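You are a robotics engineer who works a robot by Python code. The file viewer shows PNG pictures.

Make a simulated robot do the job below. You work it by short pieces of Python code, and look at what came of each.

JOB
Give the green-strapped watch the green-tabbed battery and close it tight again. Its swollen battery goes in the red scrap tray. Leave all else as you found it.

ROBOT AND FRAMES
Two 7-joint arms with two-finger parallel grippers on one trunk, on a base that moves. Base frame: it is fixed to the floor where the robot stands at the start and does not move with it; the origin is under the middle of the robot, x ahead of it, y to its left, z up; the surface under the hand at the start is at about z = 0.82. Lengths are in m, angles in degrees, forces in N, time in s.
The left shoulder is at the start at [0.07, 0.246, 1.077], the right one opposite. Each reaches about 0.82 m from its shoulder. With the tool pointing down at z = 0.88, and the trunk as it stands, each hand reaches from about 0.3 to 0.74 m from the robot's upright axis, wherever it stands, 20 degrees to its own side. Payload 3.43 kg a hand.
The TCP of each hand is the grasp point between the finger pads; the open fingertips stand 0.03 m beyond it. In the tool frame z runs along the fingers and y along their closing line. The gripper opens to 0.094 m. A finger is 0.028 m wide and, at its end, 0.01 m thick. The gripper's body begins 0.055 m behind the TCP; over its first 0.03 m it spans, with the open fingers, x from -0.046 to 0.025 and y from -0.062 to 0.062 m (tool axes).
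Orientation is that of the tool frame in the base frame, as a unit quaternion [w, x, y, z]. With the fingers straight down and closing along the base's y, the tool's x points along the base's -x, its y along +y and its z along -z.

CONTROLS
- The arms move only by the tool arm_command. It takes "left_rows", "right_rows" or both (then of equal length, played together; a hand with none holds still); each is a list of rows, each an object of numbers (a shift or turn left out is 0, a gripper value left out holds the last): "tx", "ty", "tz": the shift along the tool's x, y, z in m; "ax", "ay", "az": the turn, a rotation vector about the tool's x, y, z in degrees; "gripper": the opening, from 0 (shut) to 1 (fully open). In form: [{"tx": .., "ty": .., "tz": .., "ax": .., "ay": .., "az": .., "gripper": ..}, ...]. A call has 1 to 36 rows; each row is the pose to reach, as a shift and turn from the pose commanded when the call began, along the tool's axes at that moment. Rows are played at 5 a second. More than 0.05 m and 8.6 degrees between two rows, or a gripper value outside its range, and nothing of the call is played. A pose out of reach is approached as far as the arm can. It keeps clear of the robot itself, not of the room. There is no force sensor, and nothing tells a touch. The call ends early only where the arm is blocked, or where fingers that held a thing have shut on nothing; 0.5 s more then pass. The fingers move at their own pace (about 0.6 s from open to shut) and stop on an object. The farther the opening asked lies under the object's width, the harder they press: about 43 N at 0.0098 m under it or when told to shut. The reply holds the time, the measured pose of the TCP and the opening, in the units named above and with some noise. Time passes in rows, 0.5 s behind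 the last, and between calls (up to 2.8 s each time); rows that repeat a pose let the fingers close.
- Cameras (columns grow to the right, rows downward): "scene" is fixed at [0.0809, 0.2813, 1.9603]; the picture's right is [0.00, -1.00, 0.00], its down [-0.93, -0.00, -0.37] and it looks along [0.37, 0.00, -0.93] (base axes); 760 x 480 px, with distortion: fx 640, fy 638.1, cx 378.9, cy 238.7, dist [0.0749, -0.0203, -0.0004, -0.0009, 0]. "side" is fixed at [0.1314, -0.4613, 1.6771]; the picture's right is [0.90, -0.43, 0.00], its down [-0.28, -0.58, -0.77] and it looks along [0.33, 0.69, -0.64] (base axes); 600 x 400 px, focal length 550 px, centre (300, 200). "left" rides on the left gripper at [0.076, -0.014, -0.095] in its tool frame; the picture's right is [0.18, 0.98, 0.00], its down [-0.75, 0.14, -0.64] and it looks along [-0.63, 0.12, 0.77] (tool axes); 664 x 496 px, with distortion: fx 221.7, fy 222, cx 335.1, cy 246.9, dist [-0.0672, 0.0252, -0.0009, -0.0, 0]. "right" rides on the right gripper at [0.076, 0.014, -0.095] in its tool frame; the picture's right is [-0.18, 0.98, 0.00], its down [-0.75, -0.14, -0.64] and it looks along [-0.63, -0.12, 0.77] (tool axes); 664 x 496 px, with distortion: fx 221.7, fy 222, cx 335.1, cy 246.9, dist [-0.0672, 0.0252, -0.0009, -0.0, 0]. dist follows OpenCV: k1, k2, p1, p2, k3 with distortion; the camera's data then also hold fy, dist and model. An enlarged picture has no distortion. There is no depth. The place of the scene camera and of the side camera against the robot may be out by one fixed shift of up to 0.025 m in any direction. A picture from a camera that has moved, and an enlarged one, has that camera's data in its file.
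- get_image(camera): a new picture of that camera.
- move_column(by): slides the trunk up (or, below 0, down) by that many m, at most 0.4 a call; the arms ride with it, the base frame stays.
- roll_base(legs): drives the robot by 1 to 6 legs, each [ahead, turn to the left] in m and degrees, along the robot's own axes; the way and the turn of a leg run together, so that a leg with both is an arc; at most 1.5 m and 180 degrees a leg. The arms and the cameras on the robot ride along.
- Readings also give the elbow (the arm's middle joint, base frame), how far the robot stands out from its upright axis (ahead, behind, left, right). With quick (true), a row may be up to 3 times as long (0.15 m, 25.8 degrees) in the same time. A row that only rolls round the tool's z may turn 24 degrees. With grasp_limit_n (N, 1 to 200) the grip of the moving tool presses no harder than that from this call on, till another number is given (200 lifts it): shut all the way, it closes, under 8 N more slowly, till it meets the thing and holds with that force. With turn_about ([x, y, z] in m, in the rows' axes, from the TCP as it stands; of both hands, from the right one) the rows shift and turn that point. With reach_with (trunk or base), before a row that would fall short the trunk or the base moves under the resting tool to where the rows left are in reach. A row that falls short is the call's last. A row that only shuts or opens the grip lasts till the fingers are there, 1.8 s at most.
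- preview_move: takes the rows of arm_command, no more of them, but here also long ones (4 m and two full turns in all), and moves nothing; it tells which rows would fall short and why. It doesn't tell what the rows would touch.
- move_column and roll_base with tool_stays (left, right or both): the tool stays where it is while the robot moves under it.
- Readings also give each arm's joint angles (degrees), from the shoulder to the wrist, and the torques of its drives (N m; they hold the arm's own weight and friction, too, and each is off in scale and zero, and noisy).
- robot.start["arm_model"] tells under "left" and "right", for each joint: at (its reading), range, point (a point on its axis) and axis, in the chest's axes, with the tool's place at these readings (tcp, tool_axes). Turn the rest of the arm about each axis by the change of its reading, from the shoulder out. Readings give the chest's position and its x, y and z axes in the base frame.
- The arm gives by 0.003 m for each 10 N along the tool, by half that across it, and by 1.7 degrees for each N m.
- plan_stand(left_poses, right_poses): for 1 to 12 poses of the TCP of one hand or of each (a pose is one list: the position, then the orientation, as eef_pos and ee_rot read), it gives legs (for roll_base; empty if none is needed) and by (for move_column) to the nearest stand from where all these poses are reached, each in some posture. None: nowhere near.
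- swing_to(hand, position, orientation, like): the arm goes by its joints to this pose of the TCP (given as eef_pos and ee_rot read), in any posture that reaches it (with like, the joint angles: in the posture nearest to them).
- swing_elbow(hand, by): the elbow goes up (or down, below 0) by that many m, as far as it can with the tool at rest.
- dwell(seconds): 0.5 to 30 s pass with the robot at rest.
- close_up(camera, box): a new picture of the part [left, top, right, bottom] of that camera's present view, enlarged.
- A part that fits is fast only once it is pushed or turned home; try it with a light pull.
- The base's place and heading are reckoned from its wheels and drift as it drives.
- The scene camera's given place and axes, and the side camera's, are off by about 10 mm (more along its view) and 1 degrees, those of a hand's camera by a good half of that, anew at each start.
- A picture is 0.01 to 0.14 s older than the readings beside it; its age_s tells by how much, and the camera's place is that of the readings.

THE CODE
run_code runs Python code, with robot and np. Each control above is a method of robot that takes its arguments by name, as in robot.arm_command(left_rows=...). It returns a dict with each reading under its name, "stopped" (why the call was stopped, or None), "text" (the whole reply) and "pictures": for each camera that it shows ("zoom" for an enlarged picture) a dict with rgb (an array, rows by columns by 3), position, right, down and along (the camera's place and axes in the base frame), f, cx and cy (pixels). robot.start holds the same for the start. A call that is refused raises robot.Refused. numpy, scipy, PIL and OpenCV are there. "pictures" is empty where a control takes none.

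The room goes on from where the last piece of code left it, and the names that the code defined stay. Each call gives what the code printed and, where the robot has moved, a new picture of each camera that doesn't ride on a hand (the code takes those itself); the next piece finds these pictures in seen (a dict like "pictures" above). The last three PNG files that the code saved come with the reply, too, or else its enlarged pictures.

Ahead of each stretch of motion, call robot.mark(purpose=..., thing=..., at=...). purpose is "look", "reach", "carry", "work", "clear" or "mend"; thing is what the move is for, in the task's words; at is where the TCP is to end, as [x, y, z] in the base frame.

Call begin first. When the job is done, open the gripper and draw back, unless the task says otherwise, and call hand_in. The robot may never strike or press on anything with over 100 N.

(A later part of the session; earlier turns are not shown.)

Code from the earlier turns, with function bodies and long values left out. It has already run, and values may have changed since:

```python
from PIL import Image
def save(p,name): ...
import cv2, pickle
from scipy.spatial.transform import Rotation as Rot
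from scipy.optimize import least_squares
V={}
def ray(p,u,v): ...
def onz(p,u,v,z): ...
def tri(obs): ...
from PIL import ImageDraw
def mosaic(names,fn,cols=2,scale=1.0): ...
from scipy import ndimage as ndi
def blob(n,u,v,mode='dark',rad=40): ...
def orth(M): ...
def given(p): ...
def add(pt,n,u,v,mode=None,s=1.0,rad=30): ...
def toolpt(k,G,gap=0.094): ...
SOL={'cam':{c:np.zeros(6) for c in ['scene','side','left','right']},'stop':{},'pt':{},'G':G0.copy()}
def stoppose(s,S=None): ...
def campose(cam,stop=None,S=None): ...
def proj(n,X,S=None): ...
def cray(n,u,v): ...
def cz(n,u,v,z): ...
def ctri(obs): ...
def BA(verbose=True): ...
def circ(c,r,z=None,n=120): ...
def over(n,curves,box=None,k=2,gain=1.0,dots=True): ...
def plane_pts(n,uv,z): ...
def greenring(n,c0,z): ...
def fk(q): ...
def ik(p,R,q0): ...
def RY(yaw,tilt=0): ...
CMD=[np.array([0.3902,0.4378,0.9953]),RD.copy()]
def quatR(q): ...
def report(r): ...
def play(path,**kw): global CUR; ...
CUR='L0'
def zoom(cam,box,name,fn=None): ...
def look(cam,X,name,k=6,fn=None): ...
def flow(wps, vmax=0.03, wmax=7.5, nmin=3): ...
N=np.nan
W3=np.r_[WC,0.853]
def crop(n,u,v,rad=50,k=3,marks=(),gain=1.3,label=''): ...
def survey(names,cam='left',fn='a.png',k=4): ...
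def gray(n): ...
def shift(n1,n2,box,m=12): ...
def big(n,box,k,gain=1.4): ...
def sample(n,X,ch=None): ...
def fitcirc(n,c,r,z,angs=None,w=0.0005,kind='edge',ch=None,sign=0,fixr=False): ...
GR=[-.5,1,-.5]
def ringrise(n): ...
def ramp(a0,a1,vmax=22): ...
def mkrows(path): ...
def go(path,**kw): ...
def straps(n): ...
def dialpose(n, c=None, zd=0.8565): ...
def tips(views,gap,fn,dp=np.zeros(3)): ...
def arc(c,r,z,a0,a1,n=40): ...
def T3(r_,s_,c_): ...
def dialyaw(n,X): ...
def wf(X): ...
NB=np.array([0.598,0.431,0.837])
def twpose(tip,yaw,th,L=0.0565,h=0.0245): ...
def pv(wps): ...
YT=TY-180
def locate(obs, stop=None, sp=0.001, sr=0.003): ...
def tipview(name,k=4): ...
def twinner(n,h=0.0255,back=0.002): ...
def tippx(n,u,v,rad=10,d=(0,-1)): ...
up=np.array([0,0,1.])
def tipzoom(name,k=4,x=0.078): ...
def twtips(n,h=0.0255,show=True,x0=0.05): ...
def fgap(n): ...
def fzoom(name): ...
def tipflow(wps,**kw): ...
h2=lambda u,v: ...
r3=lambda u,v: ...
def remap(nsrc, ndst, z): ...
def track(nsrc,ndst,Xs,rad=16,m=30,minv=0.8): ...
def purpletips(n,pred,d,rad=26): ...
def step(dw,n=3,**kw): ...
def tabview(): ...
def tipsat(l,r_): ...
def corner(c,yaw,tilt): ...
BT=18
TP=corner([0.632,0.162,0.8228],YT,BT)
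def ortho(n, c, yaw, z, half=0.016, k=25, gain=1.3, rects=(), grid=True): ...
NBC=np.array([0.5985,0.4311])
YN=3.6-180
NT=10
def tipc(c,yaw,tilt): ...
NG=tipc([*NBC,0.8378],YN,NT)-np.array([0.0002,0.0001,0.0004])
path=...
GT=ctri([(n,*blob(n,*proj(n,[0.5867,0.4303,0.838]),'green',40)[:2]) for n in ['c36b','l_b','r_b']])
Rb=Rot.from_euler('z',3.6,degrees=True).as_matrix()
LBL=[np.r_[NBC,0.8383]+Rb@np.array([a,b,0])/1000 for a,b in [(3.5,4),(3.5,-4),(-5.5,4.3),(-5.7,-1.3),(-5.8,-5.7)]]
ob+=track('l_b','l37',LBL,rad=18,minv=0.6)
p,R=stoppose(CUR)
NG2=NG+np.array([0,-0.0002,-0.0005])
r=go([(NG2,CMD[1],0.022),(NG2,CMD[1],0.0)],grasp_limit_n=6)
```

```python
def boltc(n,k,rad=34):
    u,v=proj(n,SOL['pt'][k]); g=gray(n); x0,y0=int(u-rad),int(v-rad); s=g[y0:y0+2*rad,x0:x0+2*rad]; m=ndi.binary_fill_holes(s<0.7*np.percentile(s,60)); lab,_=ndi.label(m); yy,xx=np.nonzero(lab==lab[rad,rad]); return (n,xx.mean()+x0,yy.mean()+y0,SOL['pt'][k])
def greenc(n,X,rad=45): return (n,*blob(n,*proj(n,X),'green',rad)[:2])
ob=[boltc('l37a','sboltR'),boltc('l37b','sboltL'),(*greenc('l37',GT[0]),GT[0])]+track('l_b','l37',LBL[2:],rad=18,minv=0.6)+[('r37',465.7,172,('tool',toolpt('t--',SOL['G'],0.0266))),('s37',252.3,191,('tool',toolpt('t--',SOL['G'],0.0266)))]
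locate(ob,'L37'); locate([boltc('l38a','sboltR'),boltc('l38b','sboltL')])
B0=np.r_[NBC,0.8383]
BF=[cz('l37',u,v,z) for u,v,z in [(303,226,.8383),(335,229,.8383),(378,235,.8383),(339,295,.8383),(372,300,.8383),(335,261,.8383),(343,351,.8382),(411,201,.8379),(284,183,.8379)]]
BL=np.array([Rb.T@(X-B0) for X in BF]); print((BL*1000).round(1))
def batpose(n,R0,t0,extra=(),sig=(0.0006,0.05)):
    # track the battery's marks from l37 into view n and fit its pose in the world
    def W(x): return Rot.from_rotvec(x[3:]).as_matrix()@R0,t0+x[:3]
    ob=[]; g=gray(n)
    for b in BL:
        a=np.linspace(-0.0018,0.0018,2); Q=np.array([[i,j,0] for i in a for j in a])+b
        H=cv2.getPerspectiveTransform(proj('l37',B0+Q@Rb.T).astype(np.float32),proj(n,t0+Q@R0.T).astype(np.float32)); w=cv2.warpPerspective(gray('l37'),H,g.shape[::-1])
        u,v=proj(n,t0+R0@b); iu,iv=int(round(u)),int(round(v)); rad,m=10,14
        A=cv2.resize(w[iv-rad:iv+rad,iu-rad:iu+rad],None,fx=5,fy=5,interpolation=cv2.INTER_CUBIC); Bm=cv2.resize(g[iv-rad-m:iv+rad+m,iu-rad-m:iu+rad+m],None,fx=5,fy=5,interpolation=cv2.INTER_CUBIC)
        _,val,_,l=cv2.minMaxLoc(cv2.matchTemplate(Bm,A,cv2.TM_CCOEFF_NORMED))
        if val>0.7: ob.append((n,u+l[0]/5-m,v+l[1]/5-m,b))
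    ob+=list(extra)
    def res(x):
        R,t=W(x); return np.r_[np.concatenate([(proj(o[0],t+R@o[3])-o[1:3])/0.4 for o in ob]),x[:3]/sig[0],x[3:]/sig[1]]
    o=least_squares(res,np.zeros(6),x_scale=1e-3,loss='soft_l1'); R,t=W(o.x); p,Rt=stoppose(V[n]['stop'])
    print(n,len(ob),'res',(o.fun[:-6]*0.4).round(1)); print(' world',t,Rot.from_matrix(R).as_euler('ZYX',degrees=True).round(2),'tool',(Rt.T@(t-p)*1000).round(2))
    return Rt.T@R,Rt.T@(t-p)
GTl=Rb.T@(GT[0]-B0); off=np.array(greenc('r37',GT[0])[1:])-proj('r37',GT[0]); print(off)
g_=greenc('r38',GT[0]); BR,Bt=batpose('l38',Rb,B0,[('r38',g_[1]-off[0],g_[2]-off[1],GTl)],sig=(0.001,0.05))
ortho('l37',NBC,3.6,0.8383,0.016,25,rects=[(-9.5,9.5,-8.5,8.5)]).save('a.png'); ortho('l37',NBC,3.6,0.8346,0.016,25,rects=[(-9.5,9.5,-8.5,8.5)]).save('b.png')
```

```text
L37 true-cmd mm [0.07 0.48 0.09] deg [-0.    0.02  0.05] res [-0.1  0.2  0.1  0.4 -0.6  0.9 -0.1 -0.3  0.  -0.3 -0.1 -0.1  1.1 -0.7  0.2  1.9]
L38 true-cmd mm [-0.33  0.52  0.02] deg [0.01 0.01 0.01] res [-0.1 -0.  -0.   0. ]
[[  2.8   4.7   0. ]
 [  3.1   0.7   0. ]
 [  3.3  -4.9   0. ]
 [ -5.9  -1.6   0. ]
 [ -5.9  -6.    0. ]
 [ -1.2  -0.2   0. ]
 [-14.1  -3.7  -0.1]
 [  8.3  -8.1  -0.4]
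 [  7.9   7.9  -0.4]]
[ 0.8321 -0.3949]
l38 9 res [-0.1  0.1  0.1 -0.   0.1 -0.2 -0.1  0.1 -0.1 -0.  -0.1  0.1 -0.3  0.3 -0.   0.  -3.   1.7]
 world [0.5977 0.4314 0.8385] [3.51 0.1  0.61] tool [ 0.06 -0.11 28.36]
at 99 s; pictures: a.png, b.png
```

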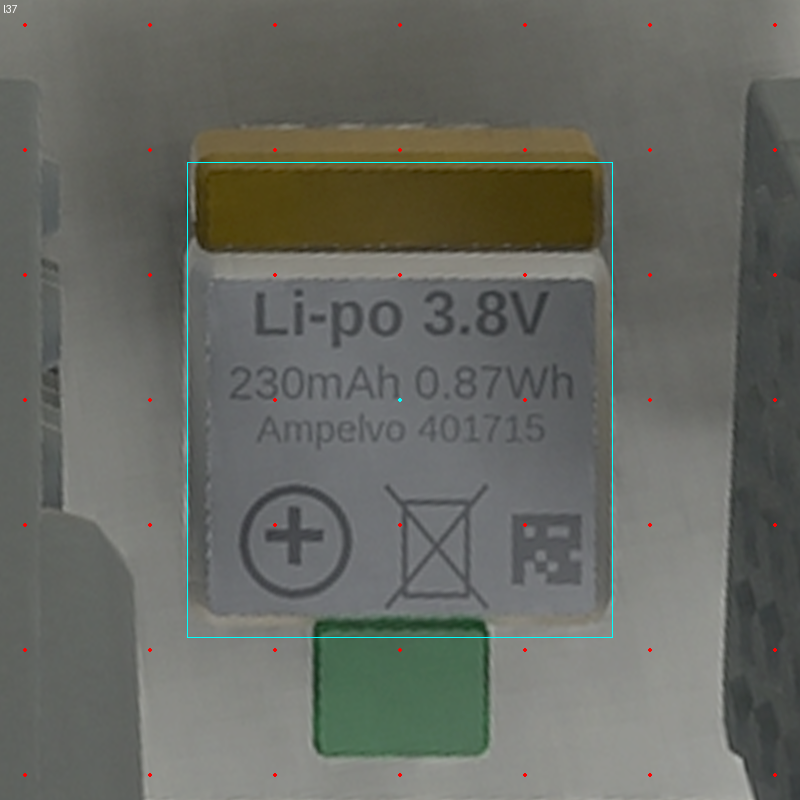

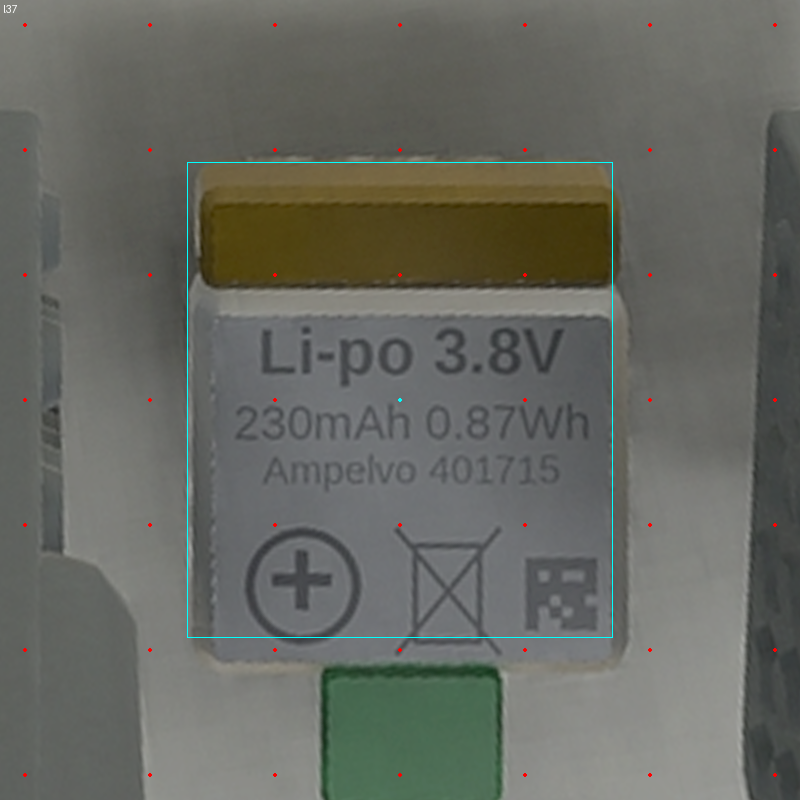

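```python
WC2=np.array([0.4772,0.2963,0]); RW=Rb.copy()
BGOAL=WC2+RW@np.array([-0.0015,-0.00252,0])+up*0.8543
PGo=BGOAL-RY(YN)@Bt-np.array([0.0001,0.0003,0.0003]); PH=PGo+up*0.0042
robot.mark(purpose='carry',thing='green-tabbed battery',at=PGo.tolist())
path=flow([[*CMD[0],YN,NT,N],[*CMD[0][:2],0.880,YN,NT,N],[0.54,0.365,0.905,YN,5,N],[PH[0]+0.002,PH[1]+0.002,PH[2]+0.011,YN,0,N],[*PH,YN,0,N]],vmax=0.022)
r=go(path)
def bayview():
    i=CUR[1:]; look('left',BGOAL,'l'+i,6); look('right',W3,'r'+i,6); look('side',W3,'s'+i,6); look('scene',W3,'c'+i,6)
    look('left',SOL['pt']['boltFL'],'l%sa'%i,4); look('left',SOL['pt']['boltFR'],'l%sb'%i,4)
    big('l'+i,(130,40,530,420),3,1.8).save('a.png'); mosaic([big('r'+i,(130,40,560,420),1.8,1.6),big('c'+i,(295,165,465,330),4,1.4),'l%sa'%i,'l%sb'%i],'b.png')
    locate([boltc('l%sa'%i,'boltFL'),boltc('l%sb'%i,'boltFR')])
bayview()
```

```text
stopped None t 102.4 cmd [0.4757 0.2933 0.8866] err mm [ 0.4 -0.4  0.4] deg [-0.11 -0.23  0.07] gap 0.0168
  q [133.5, 56.2, 38.1, 110.2, -48.8, -83.1, -112.1] tau [11.1, -3.67, 6.2, -2.14, -0.07, 0.07, 0.04] chest [0.0003, -0.0001, 1.0764] right [0.4876, 0.0888, 1.0017]
L39 true-cmd mm [ 0.08 -0.33  1.09] deg [ 0.03 -0.01  0.17] res [-0.4  0.6  0.5 -0.5]
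at 102 s; pictures: scene, side, a.png, b.png
```

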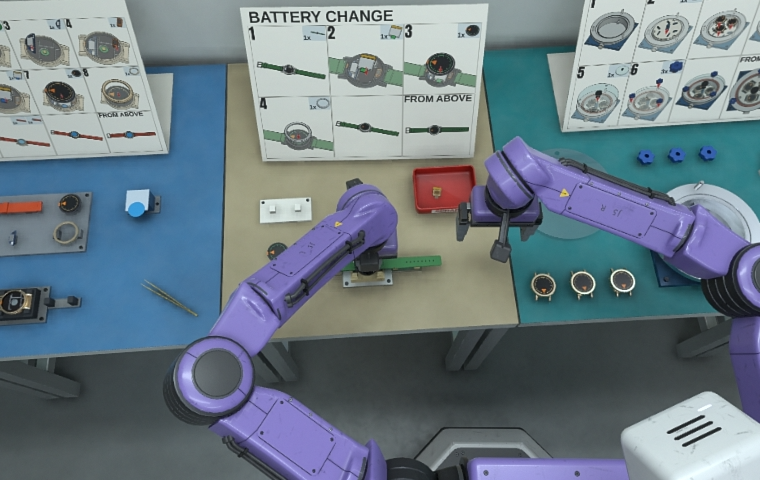

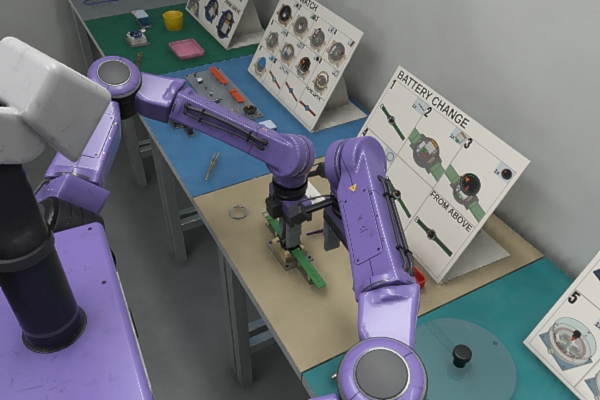

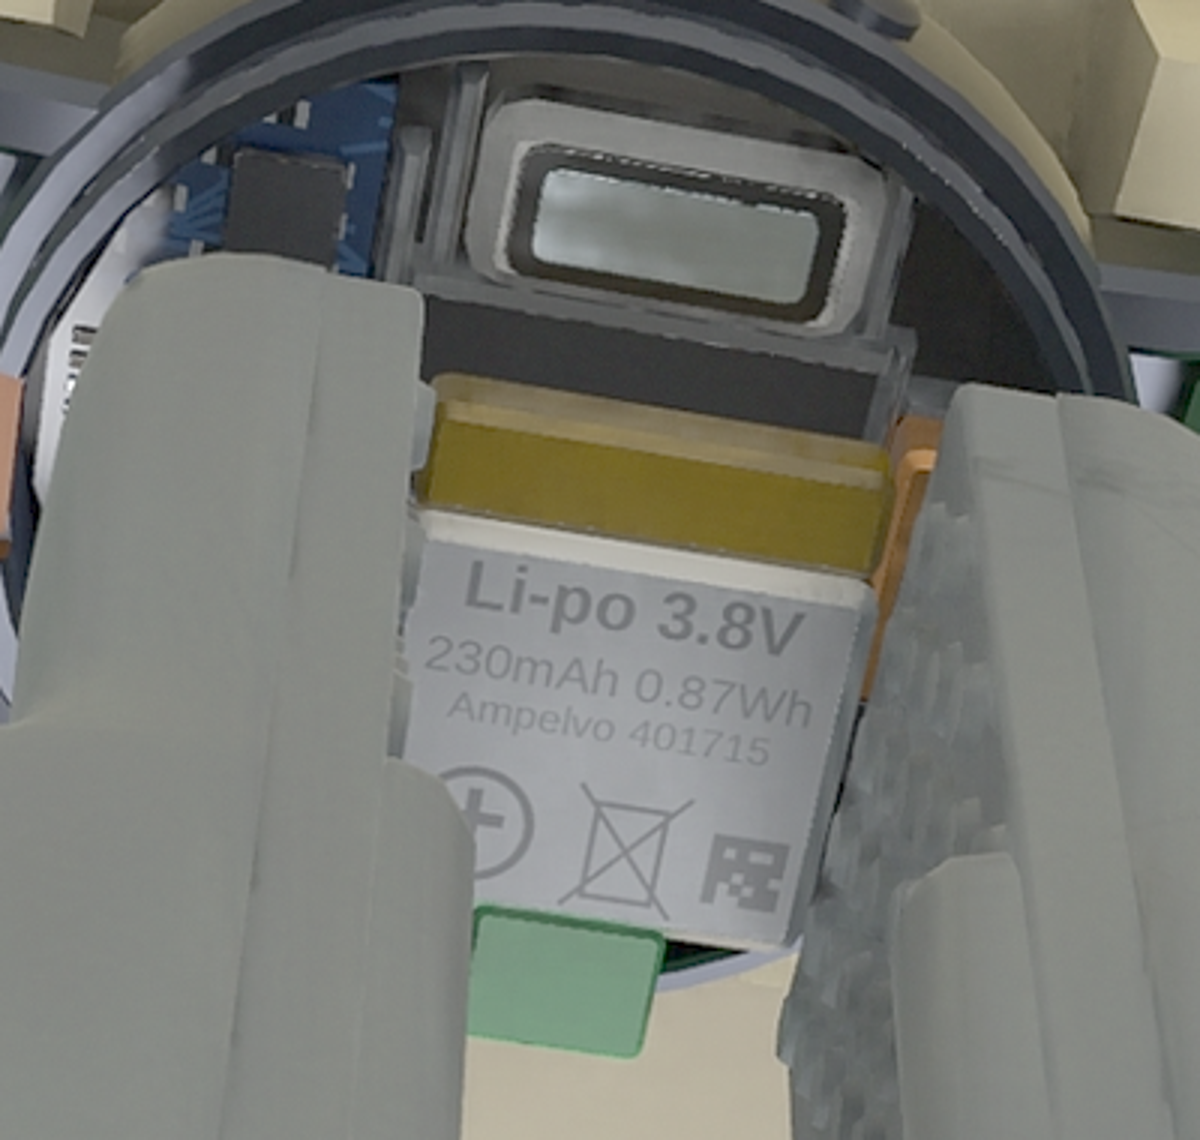

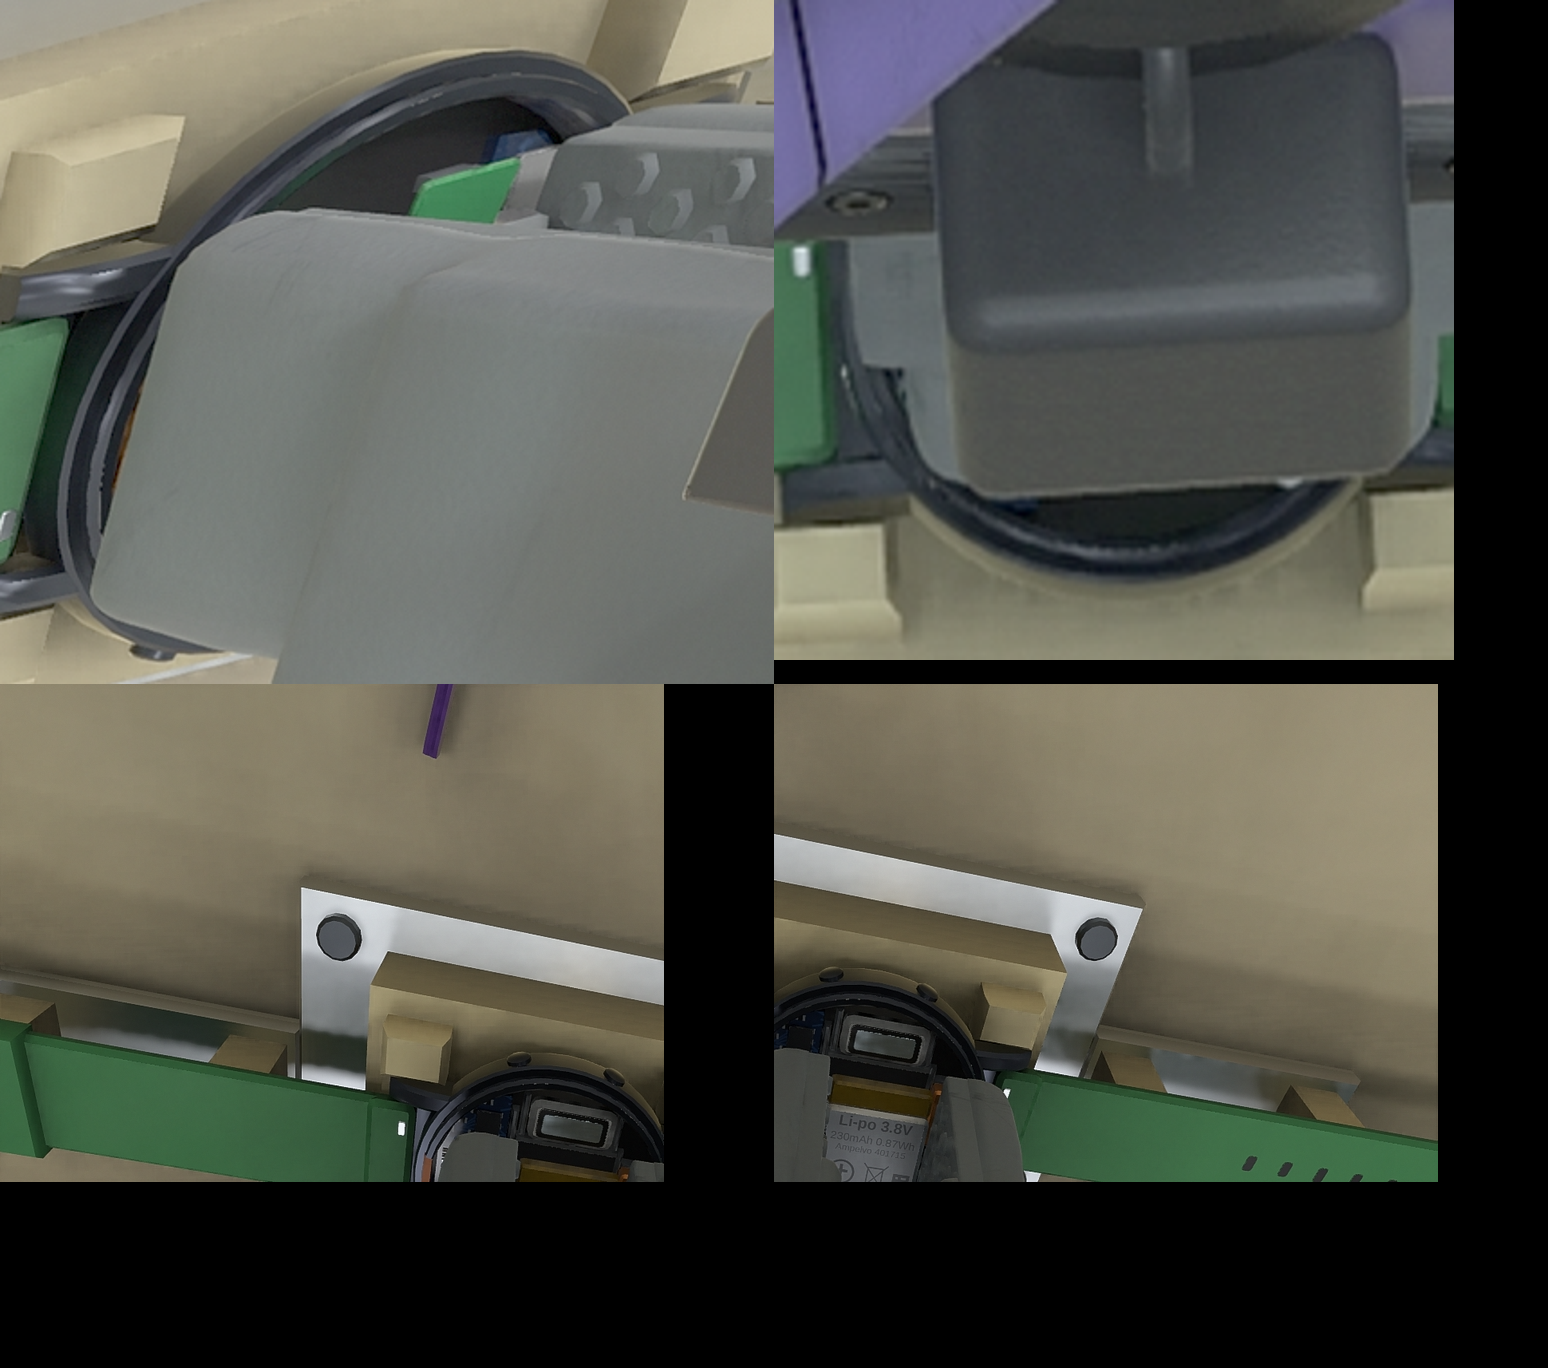

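```python
def batnow(extra=()):
    global BR,Bt
    n='l'+CUR[1:]; p,R=stoppose(CUR); BR,Bt=batpose(n,R@BR,p+R@Bt,extra,sig=(0.0003,0.03)); t=p+R@Bt
    print(' top centre in watch',(RW.T@(t-WC2)*1000).round(2),'far bottom',(RW.T@(t+R@BR@np.array([0.0094,0,-0.0039])-WC2)*1000).round(2),'fingertips z',(p+R@[0,0,0.0299])[2].round(4))
    ortho(n,WC2,3.6,0.8493,0.019,28,1.9,rects=[(-12.95,7.9,-11.75,6.7)]).save('c.png')
batnow([('r39',418.7,127,np.array([-0.0143,0.00345,-0.00015]))])
mosaic([ortho(n,WC2+RW@[0.009,-0.001,0],3.6,0.8514,0.013,25,1.6) for n in ['l39','c34w','r34w']],'a.png',3)
```

```text
l39 8 res [ 0.  -0.1 -0.1  0.2 -0.3  0.4  0.1 -0.2  0.1  0.   0.1 -0.2  0.3 -0.4  1.6 -0.1]
 world [0.4756 0.293  0.859 ] [ 3.95  9.56 -1.15] tool [-0.2  -0.05 28.69]
 top centre in watch [ -1.8   -3.19 858.95] far bottom [  6.82  -3.22 853.54] fingertips z 0.8577
at 102 s; pictures: c.png, a.png
```

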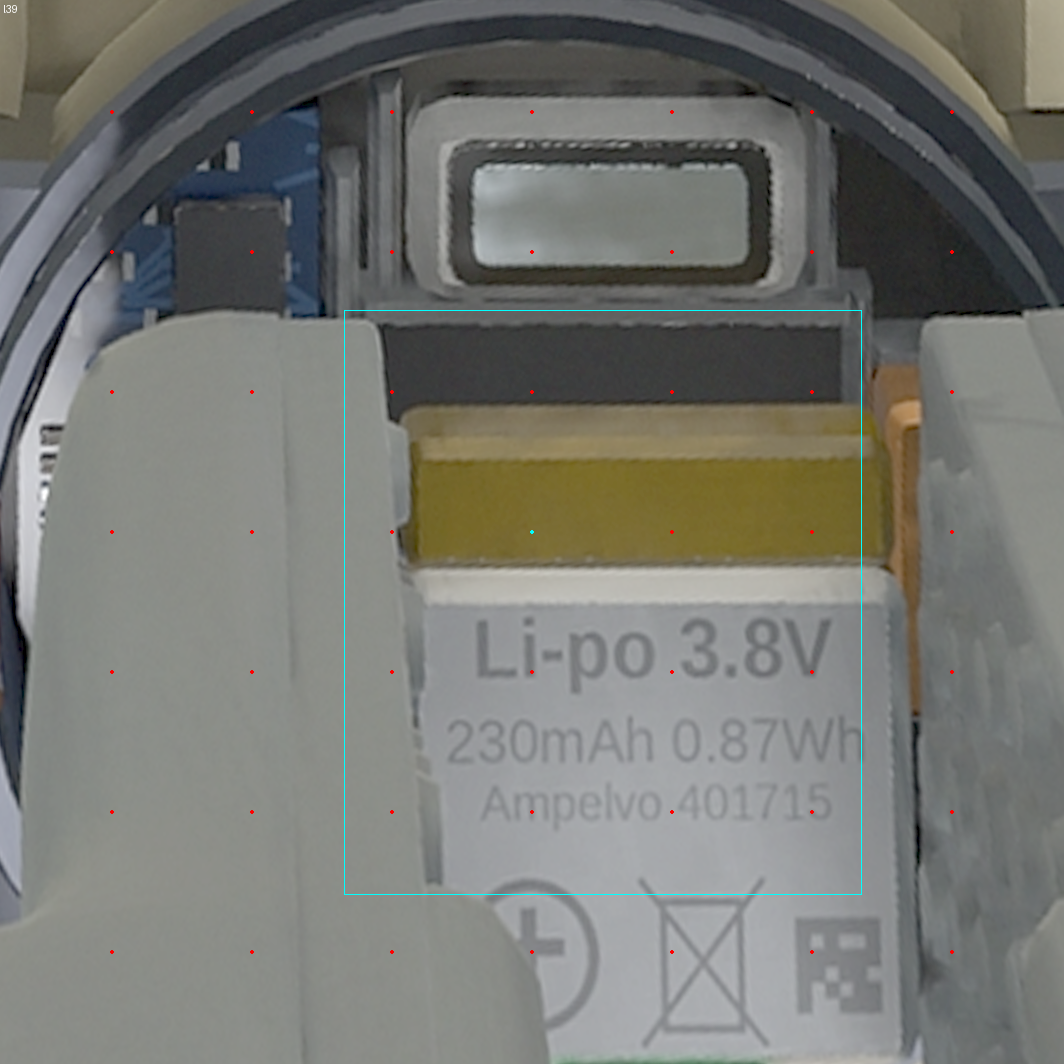

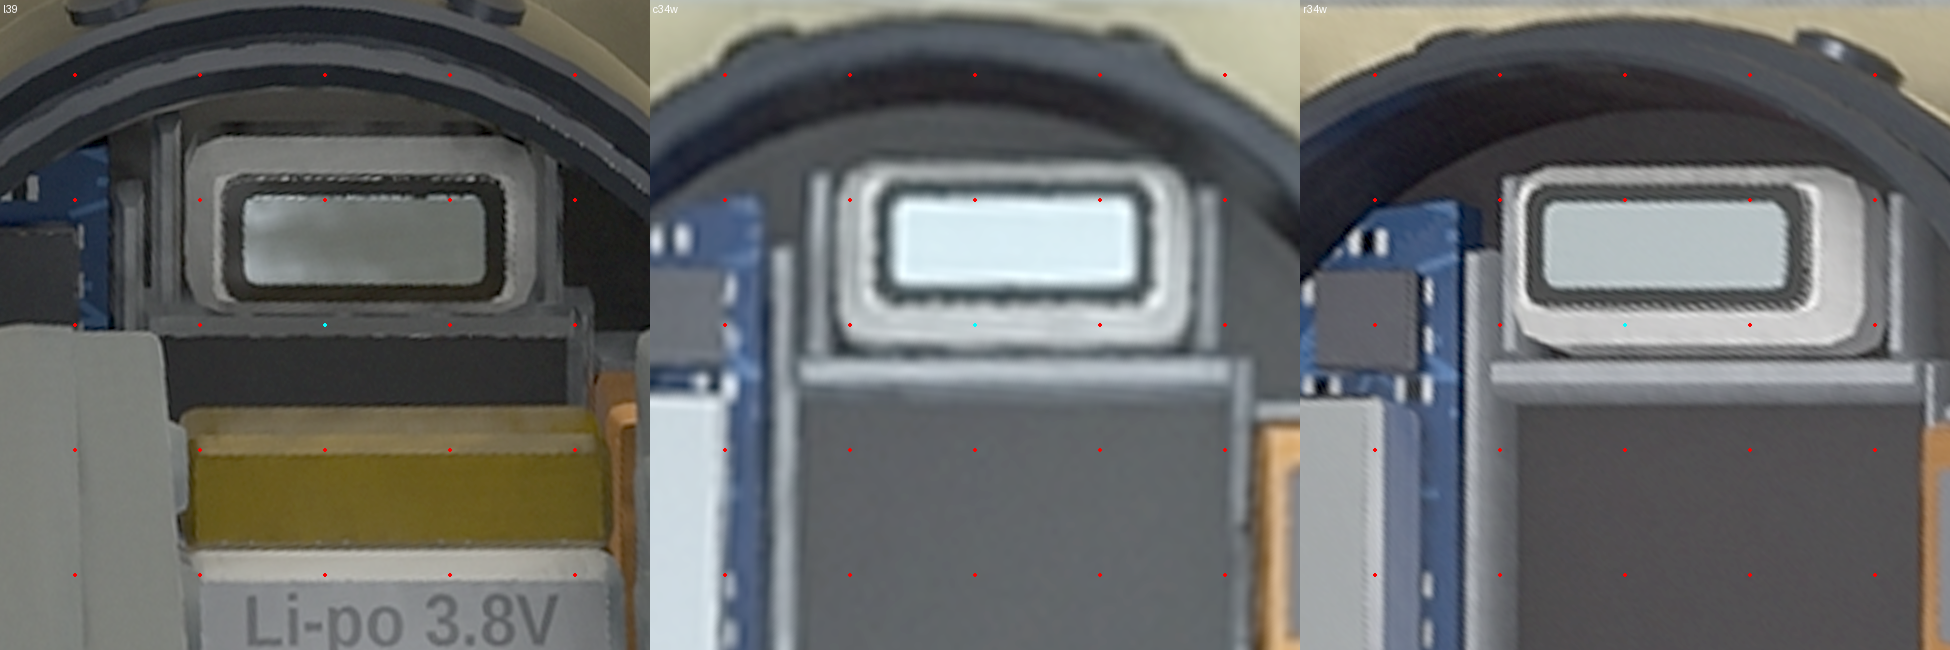

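```python
p0=CMD[0].copy(); d=RW@np.array([0.15,0.7,-4.6])/1000
r=go([(p0+d*np.array([a,a,b]),RY(YN-0.25),None) for a,b in [(0.5,0.2),(1,0.55),(1,0.87),(1,1)]])
bayview(); batnow()
```

```text
stopped None t 103.3 cmd [0.4758 0.294  0.882 ] err mm [1.1 0.7 1.9] deg [ 0.01 -0.34 -0.26] gap 0.0168
  q [133.0, 56.4, 38.0, 110.0, -49.3, -82.7, -112.9] tau [9.84, -3.74, 5.45, -2.15, 0.0, 0.18, 0.06] chest [0.0001, -0.0001, 1.0764] right [0.4875, 0.0888, 1.0019]
L40 true-cmd mm [-0.09  0.17  1.85] deg [ 0.02 -0.01  0.04] res [-0.4  0.2  0.4 -0. ]
l40 7 res [  0.1  -0.    0.2  -0.1  -0.   -0.3   0.1  -0.    0.1   0.    0.    0.  -12.9  12.7]
 world [0.4757 0.2942 0.8553] [ 3.35 10.17  0.4 ] tool [-0.01 -0.08 28.5 ]
 top centre in watch [ -1.61  -1.96 855.31] far bottom [  6.95  -1.97 849.81] fingertips z 0.8539
at 103 s; pictures: scene, side, a.png, b.png, c.png
```

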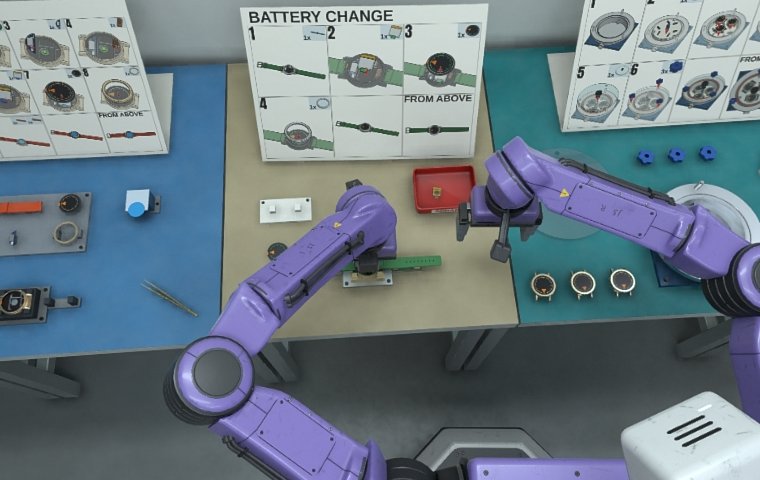

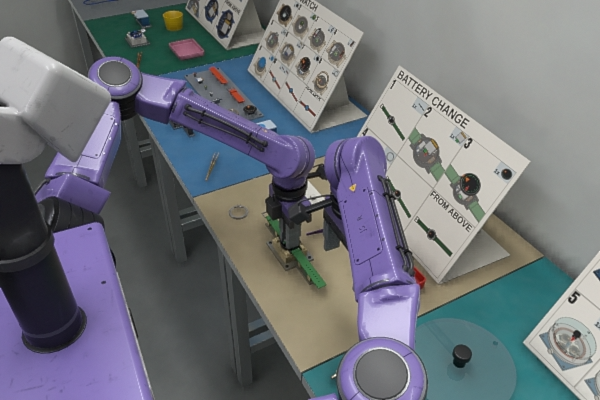

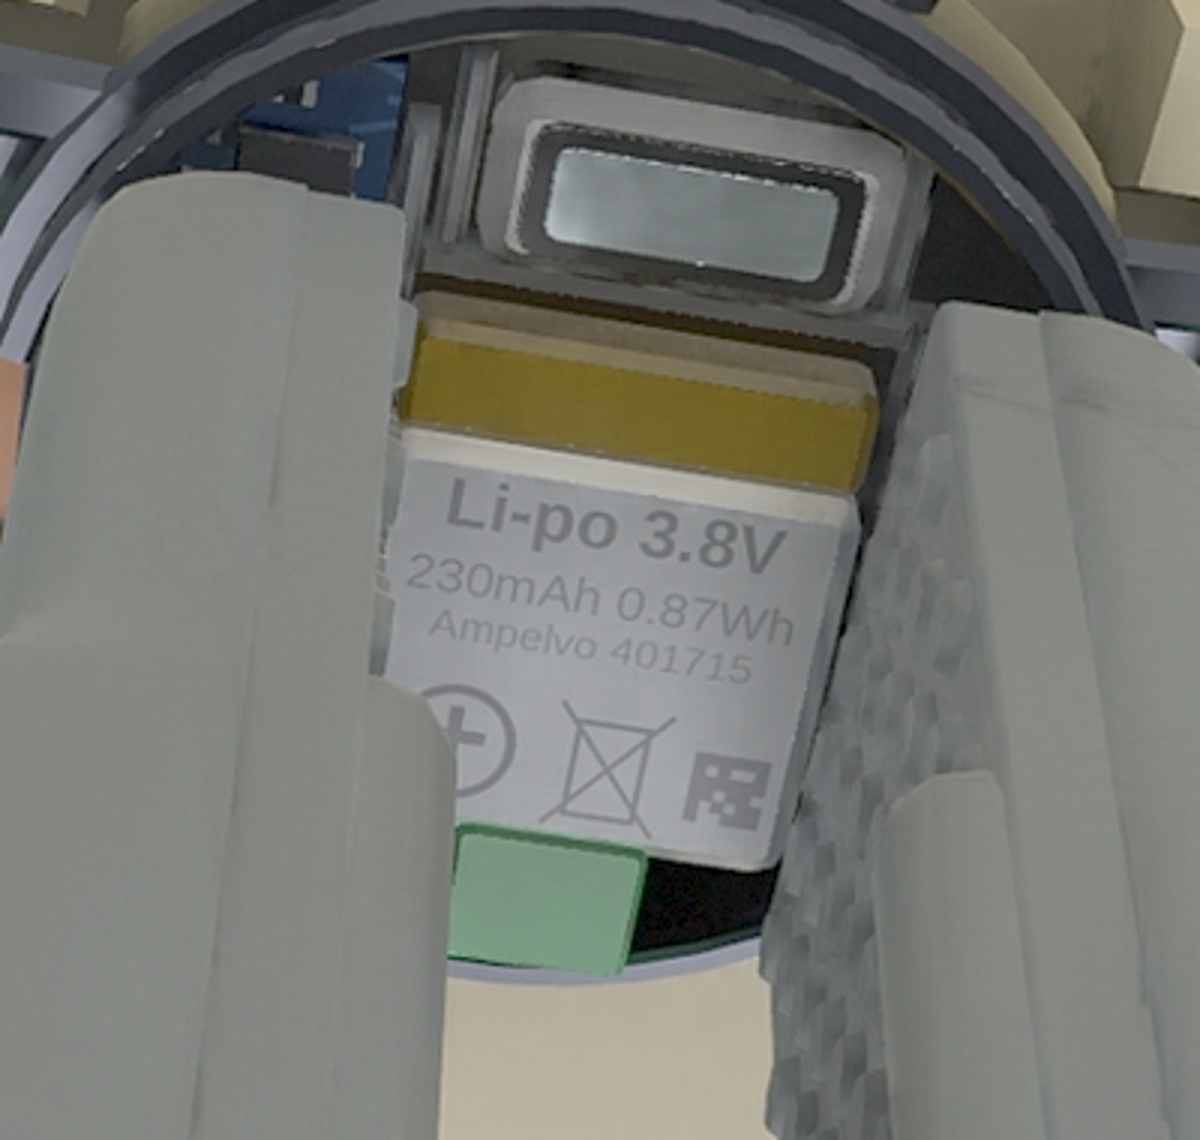

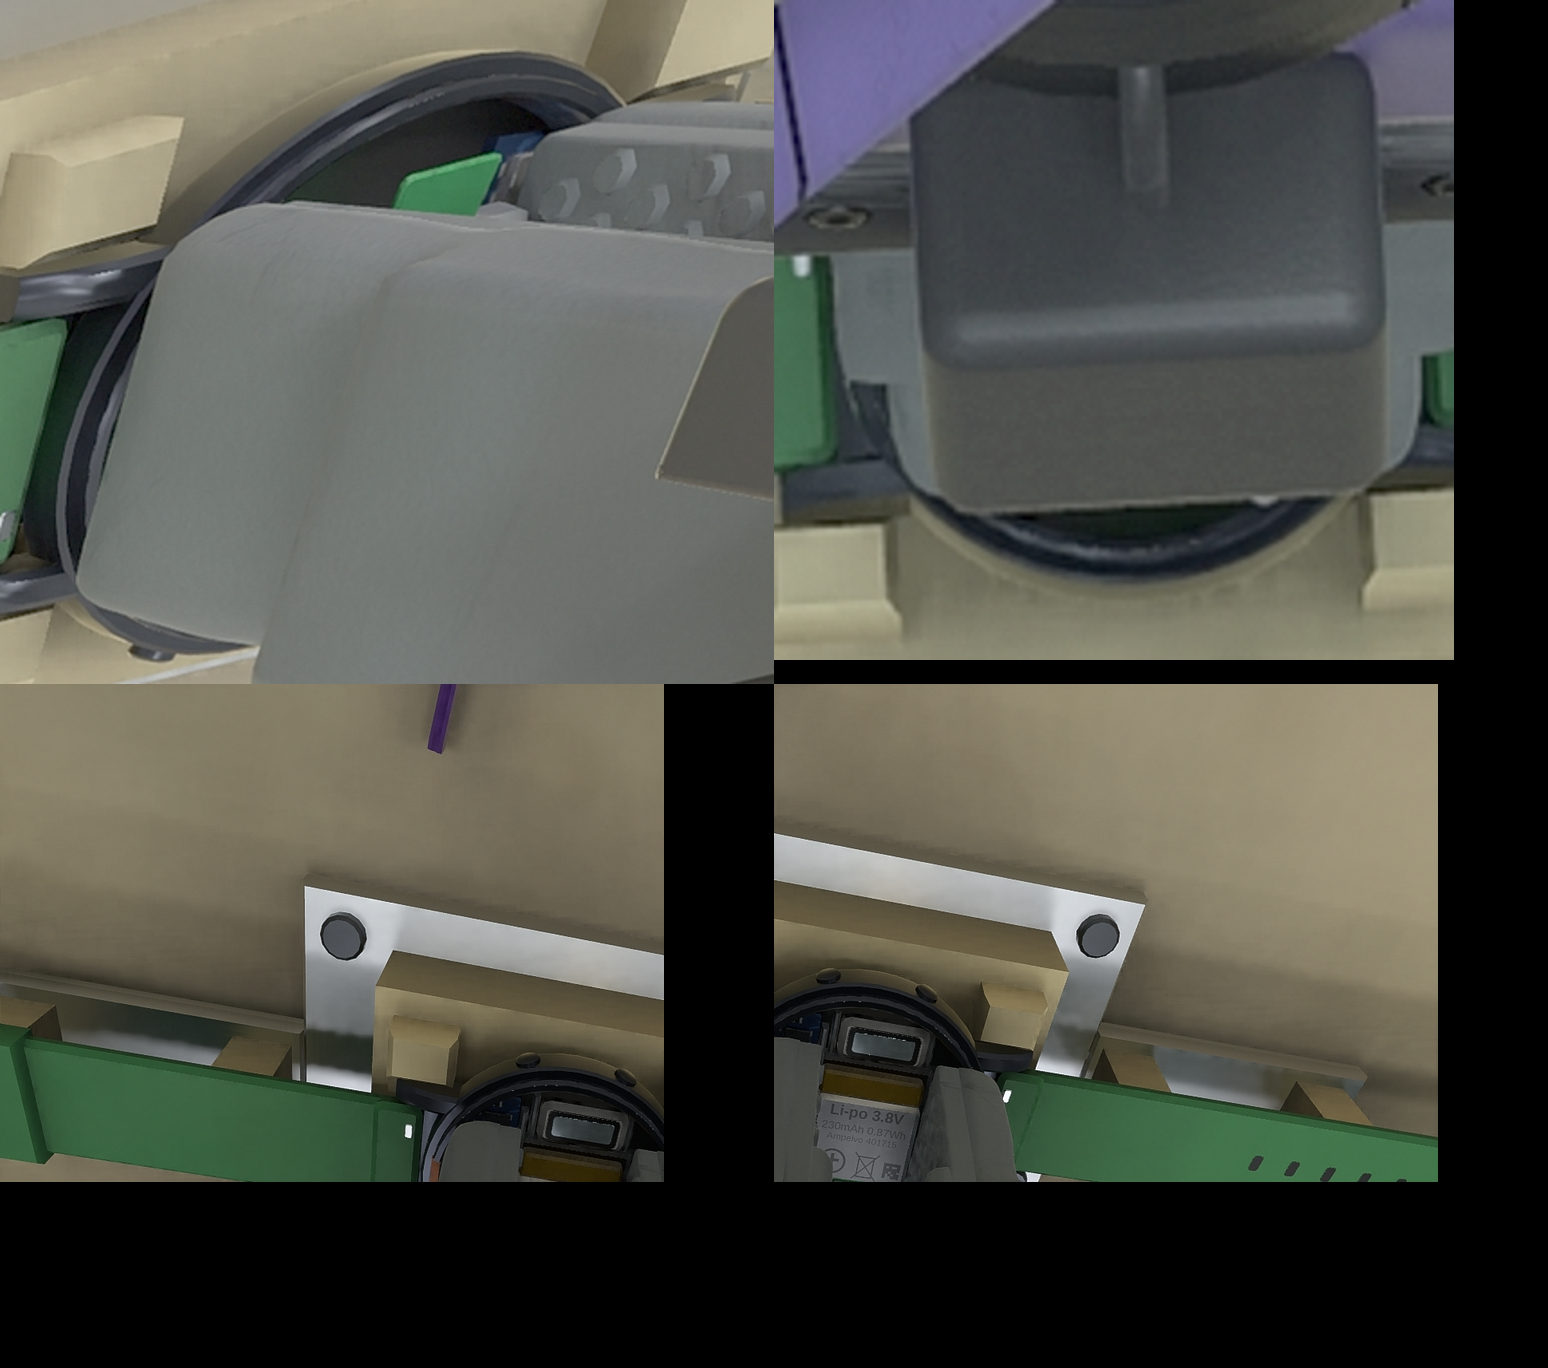

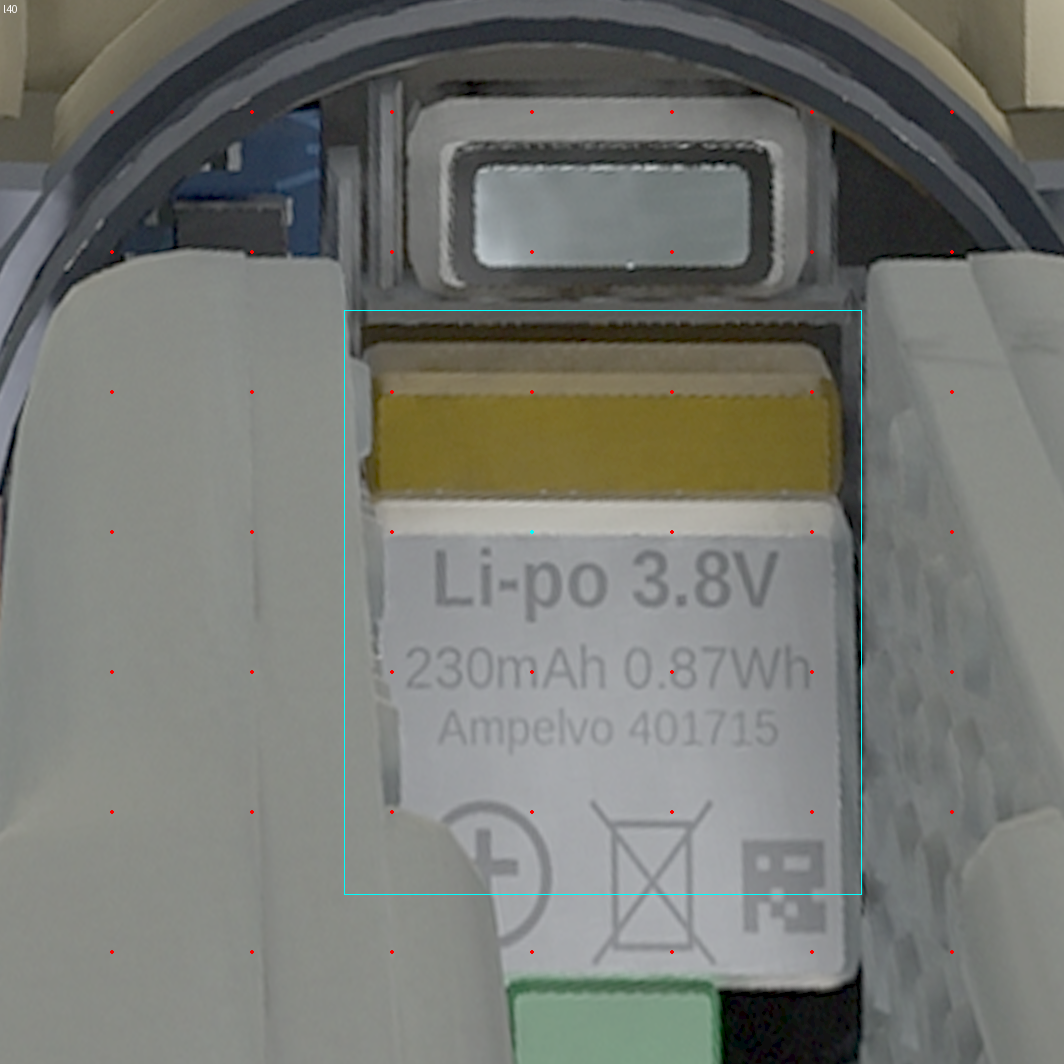

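```python
r=step([0.0,-0.6,-0.3],2)
bayview(); batnow()
```

```text
stopped None t 103.8 cmd [0.4759 0.2934 0.8817] err mm [1.  1.2 2.2] deg [ 0.01 -0.34 -0.26] gap 0.0168
  q [133.0, 56.3, 38.0, 110.0, -49.3, -82.7, -112.9] tau [9.04, -3.98, 5.41, -1.63, 0.32, 0.42, 0.16] chest [-0.0001, -0.0002, 1.0764] right [0.4873, 0.0888, 1.0018]
L41 true-cmd mm [-0.11  0.73  2.1 ] deg [ 0.03 -0.01  0.04] res [-0.5  0.1  0.4  0. ]
l41 7 res [  0.1   0.1   0.1  -0.2   0.1  -0.5  -0.    0.1   0.   -0.    0.1  -0.1 -13.   14. ]
 world [0.4758 0.2942 0.8554] [ 3.26 10.5   0.84] tool [ 0.08 -0.09 28.31]
 top centre in watch [ -1.5   -1.99 855.45] far bottom [  7.03  -1.98 849.9 ] fingertips z 0.8539
at 104 s; pictures: scene, side, a.png, b.png, c.png
```

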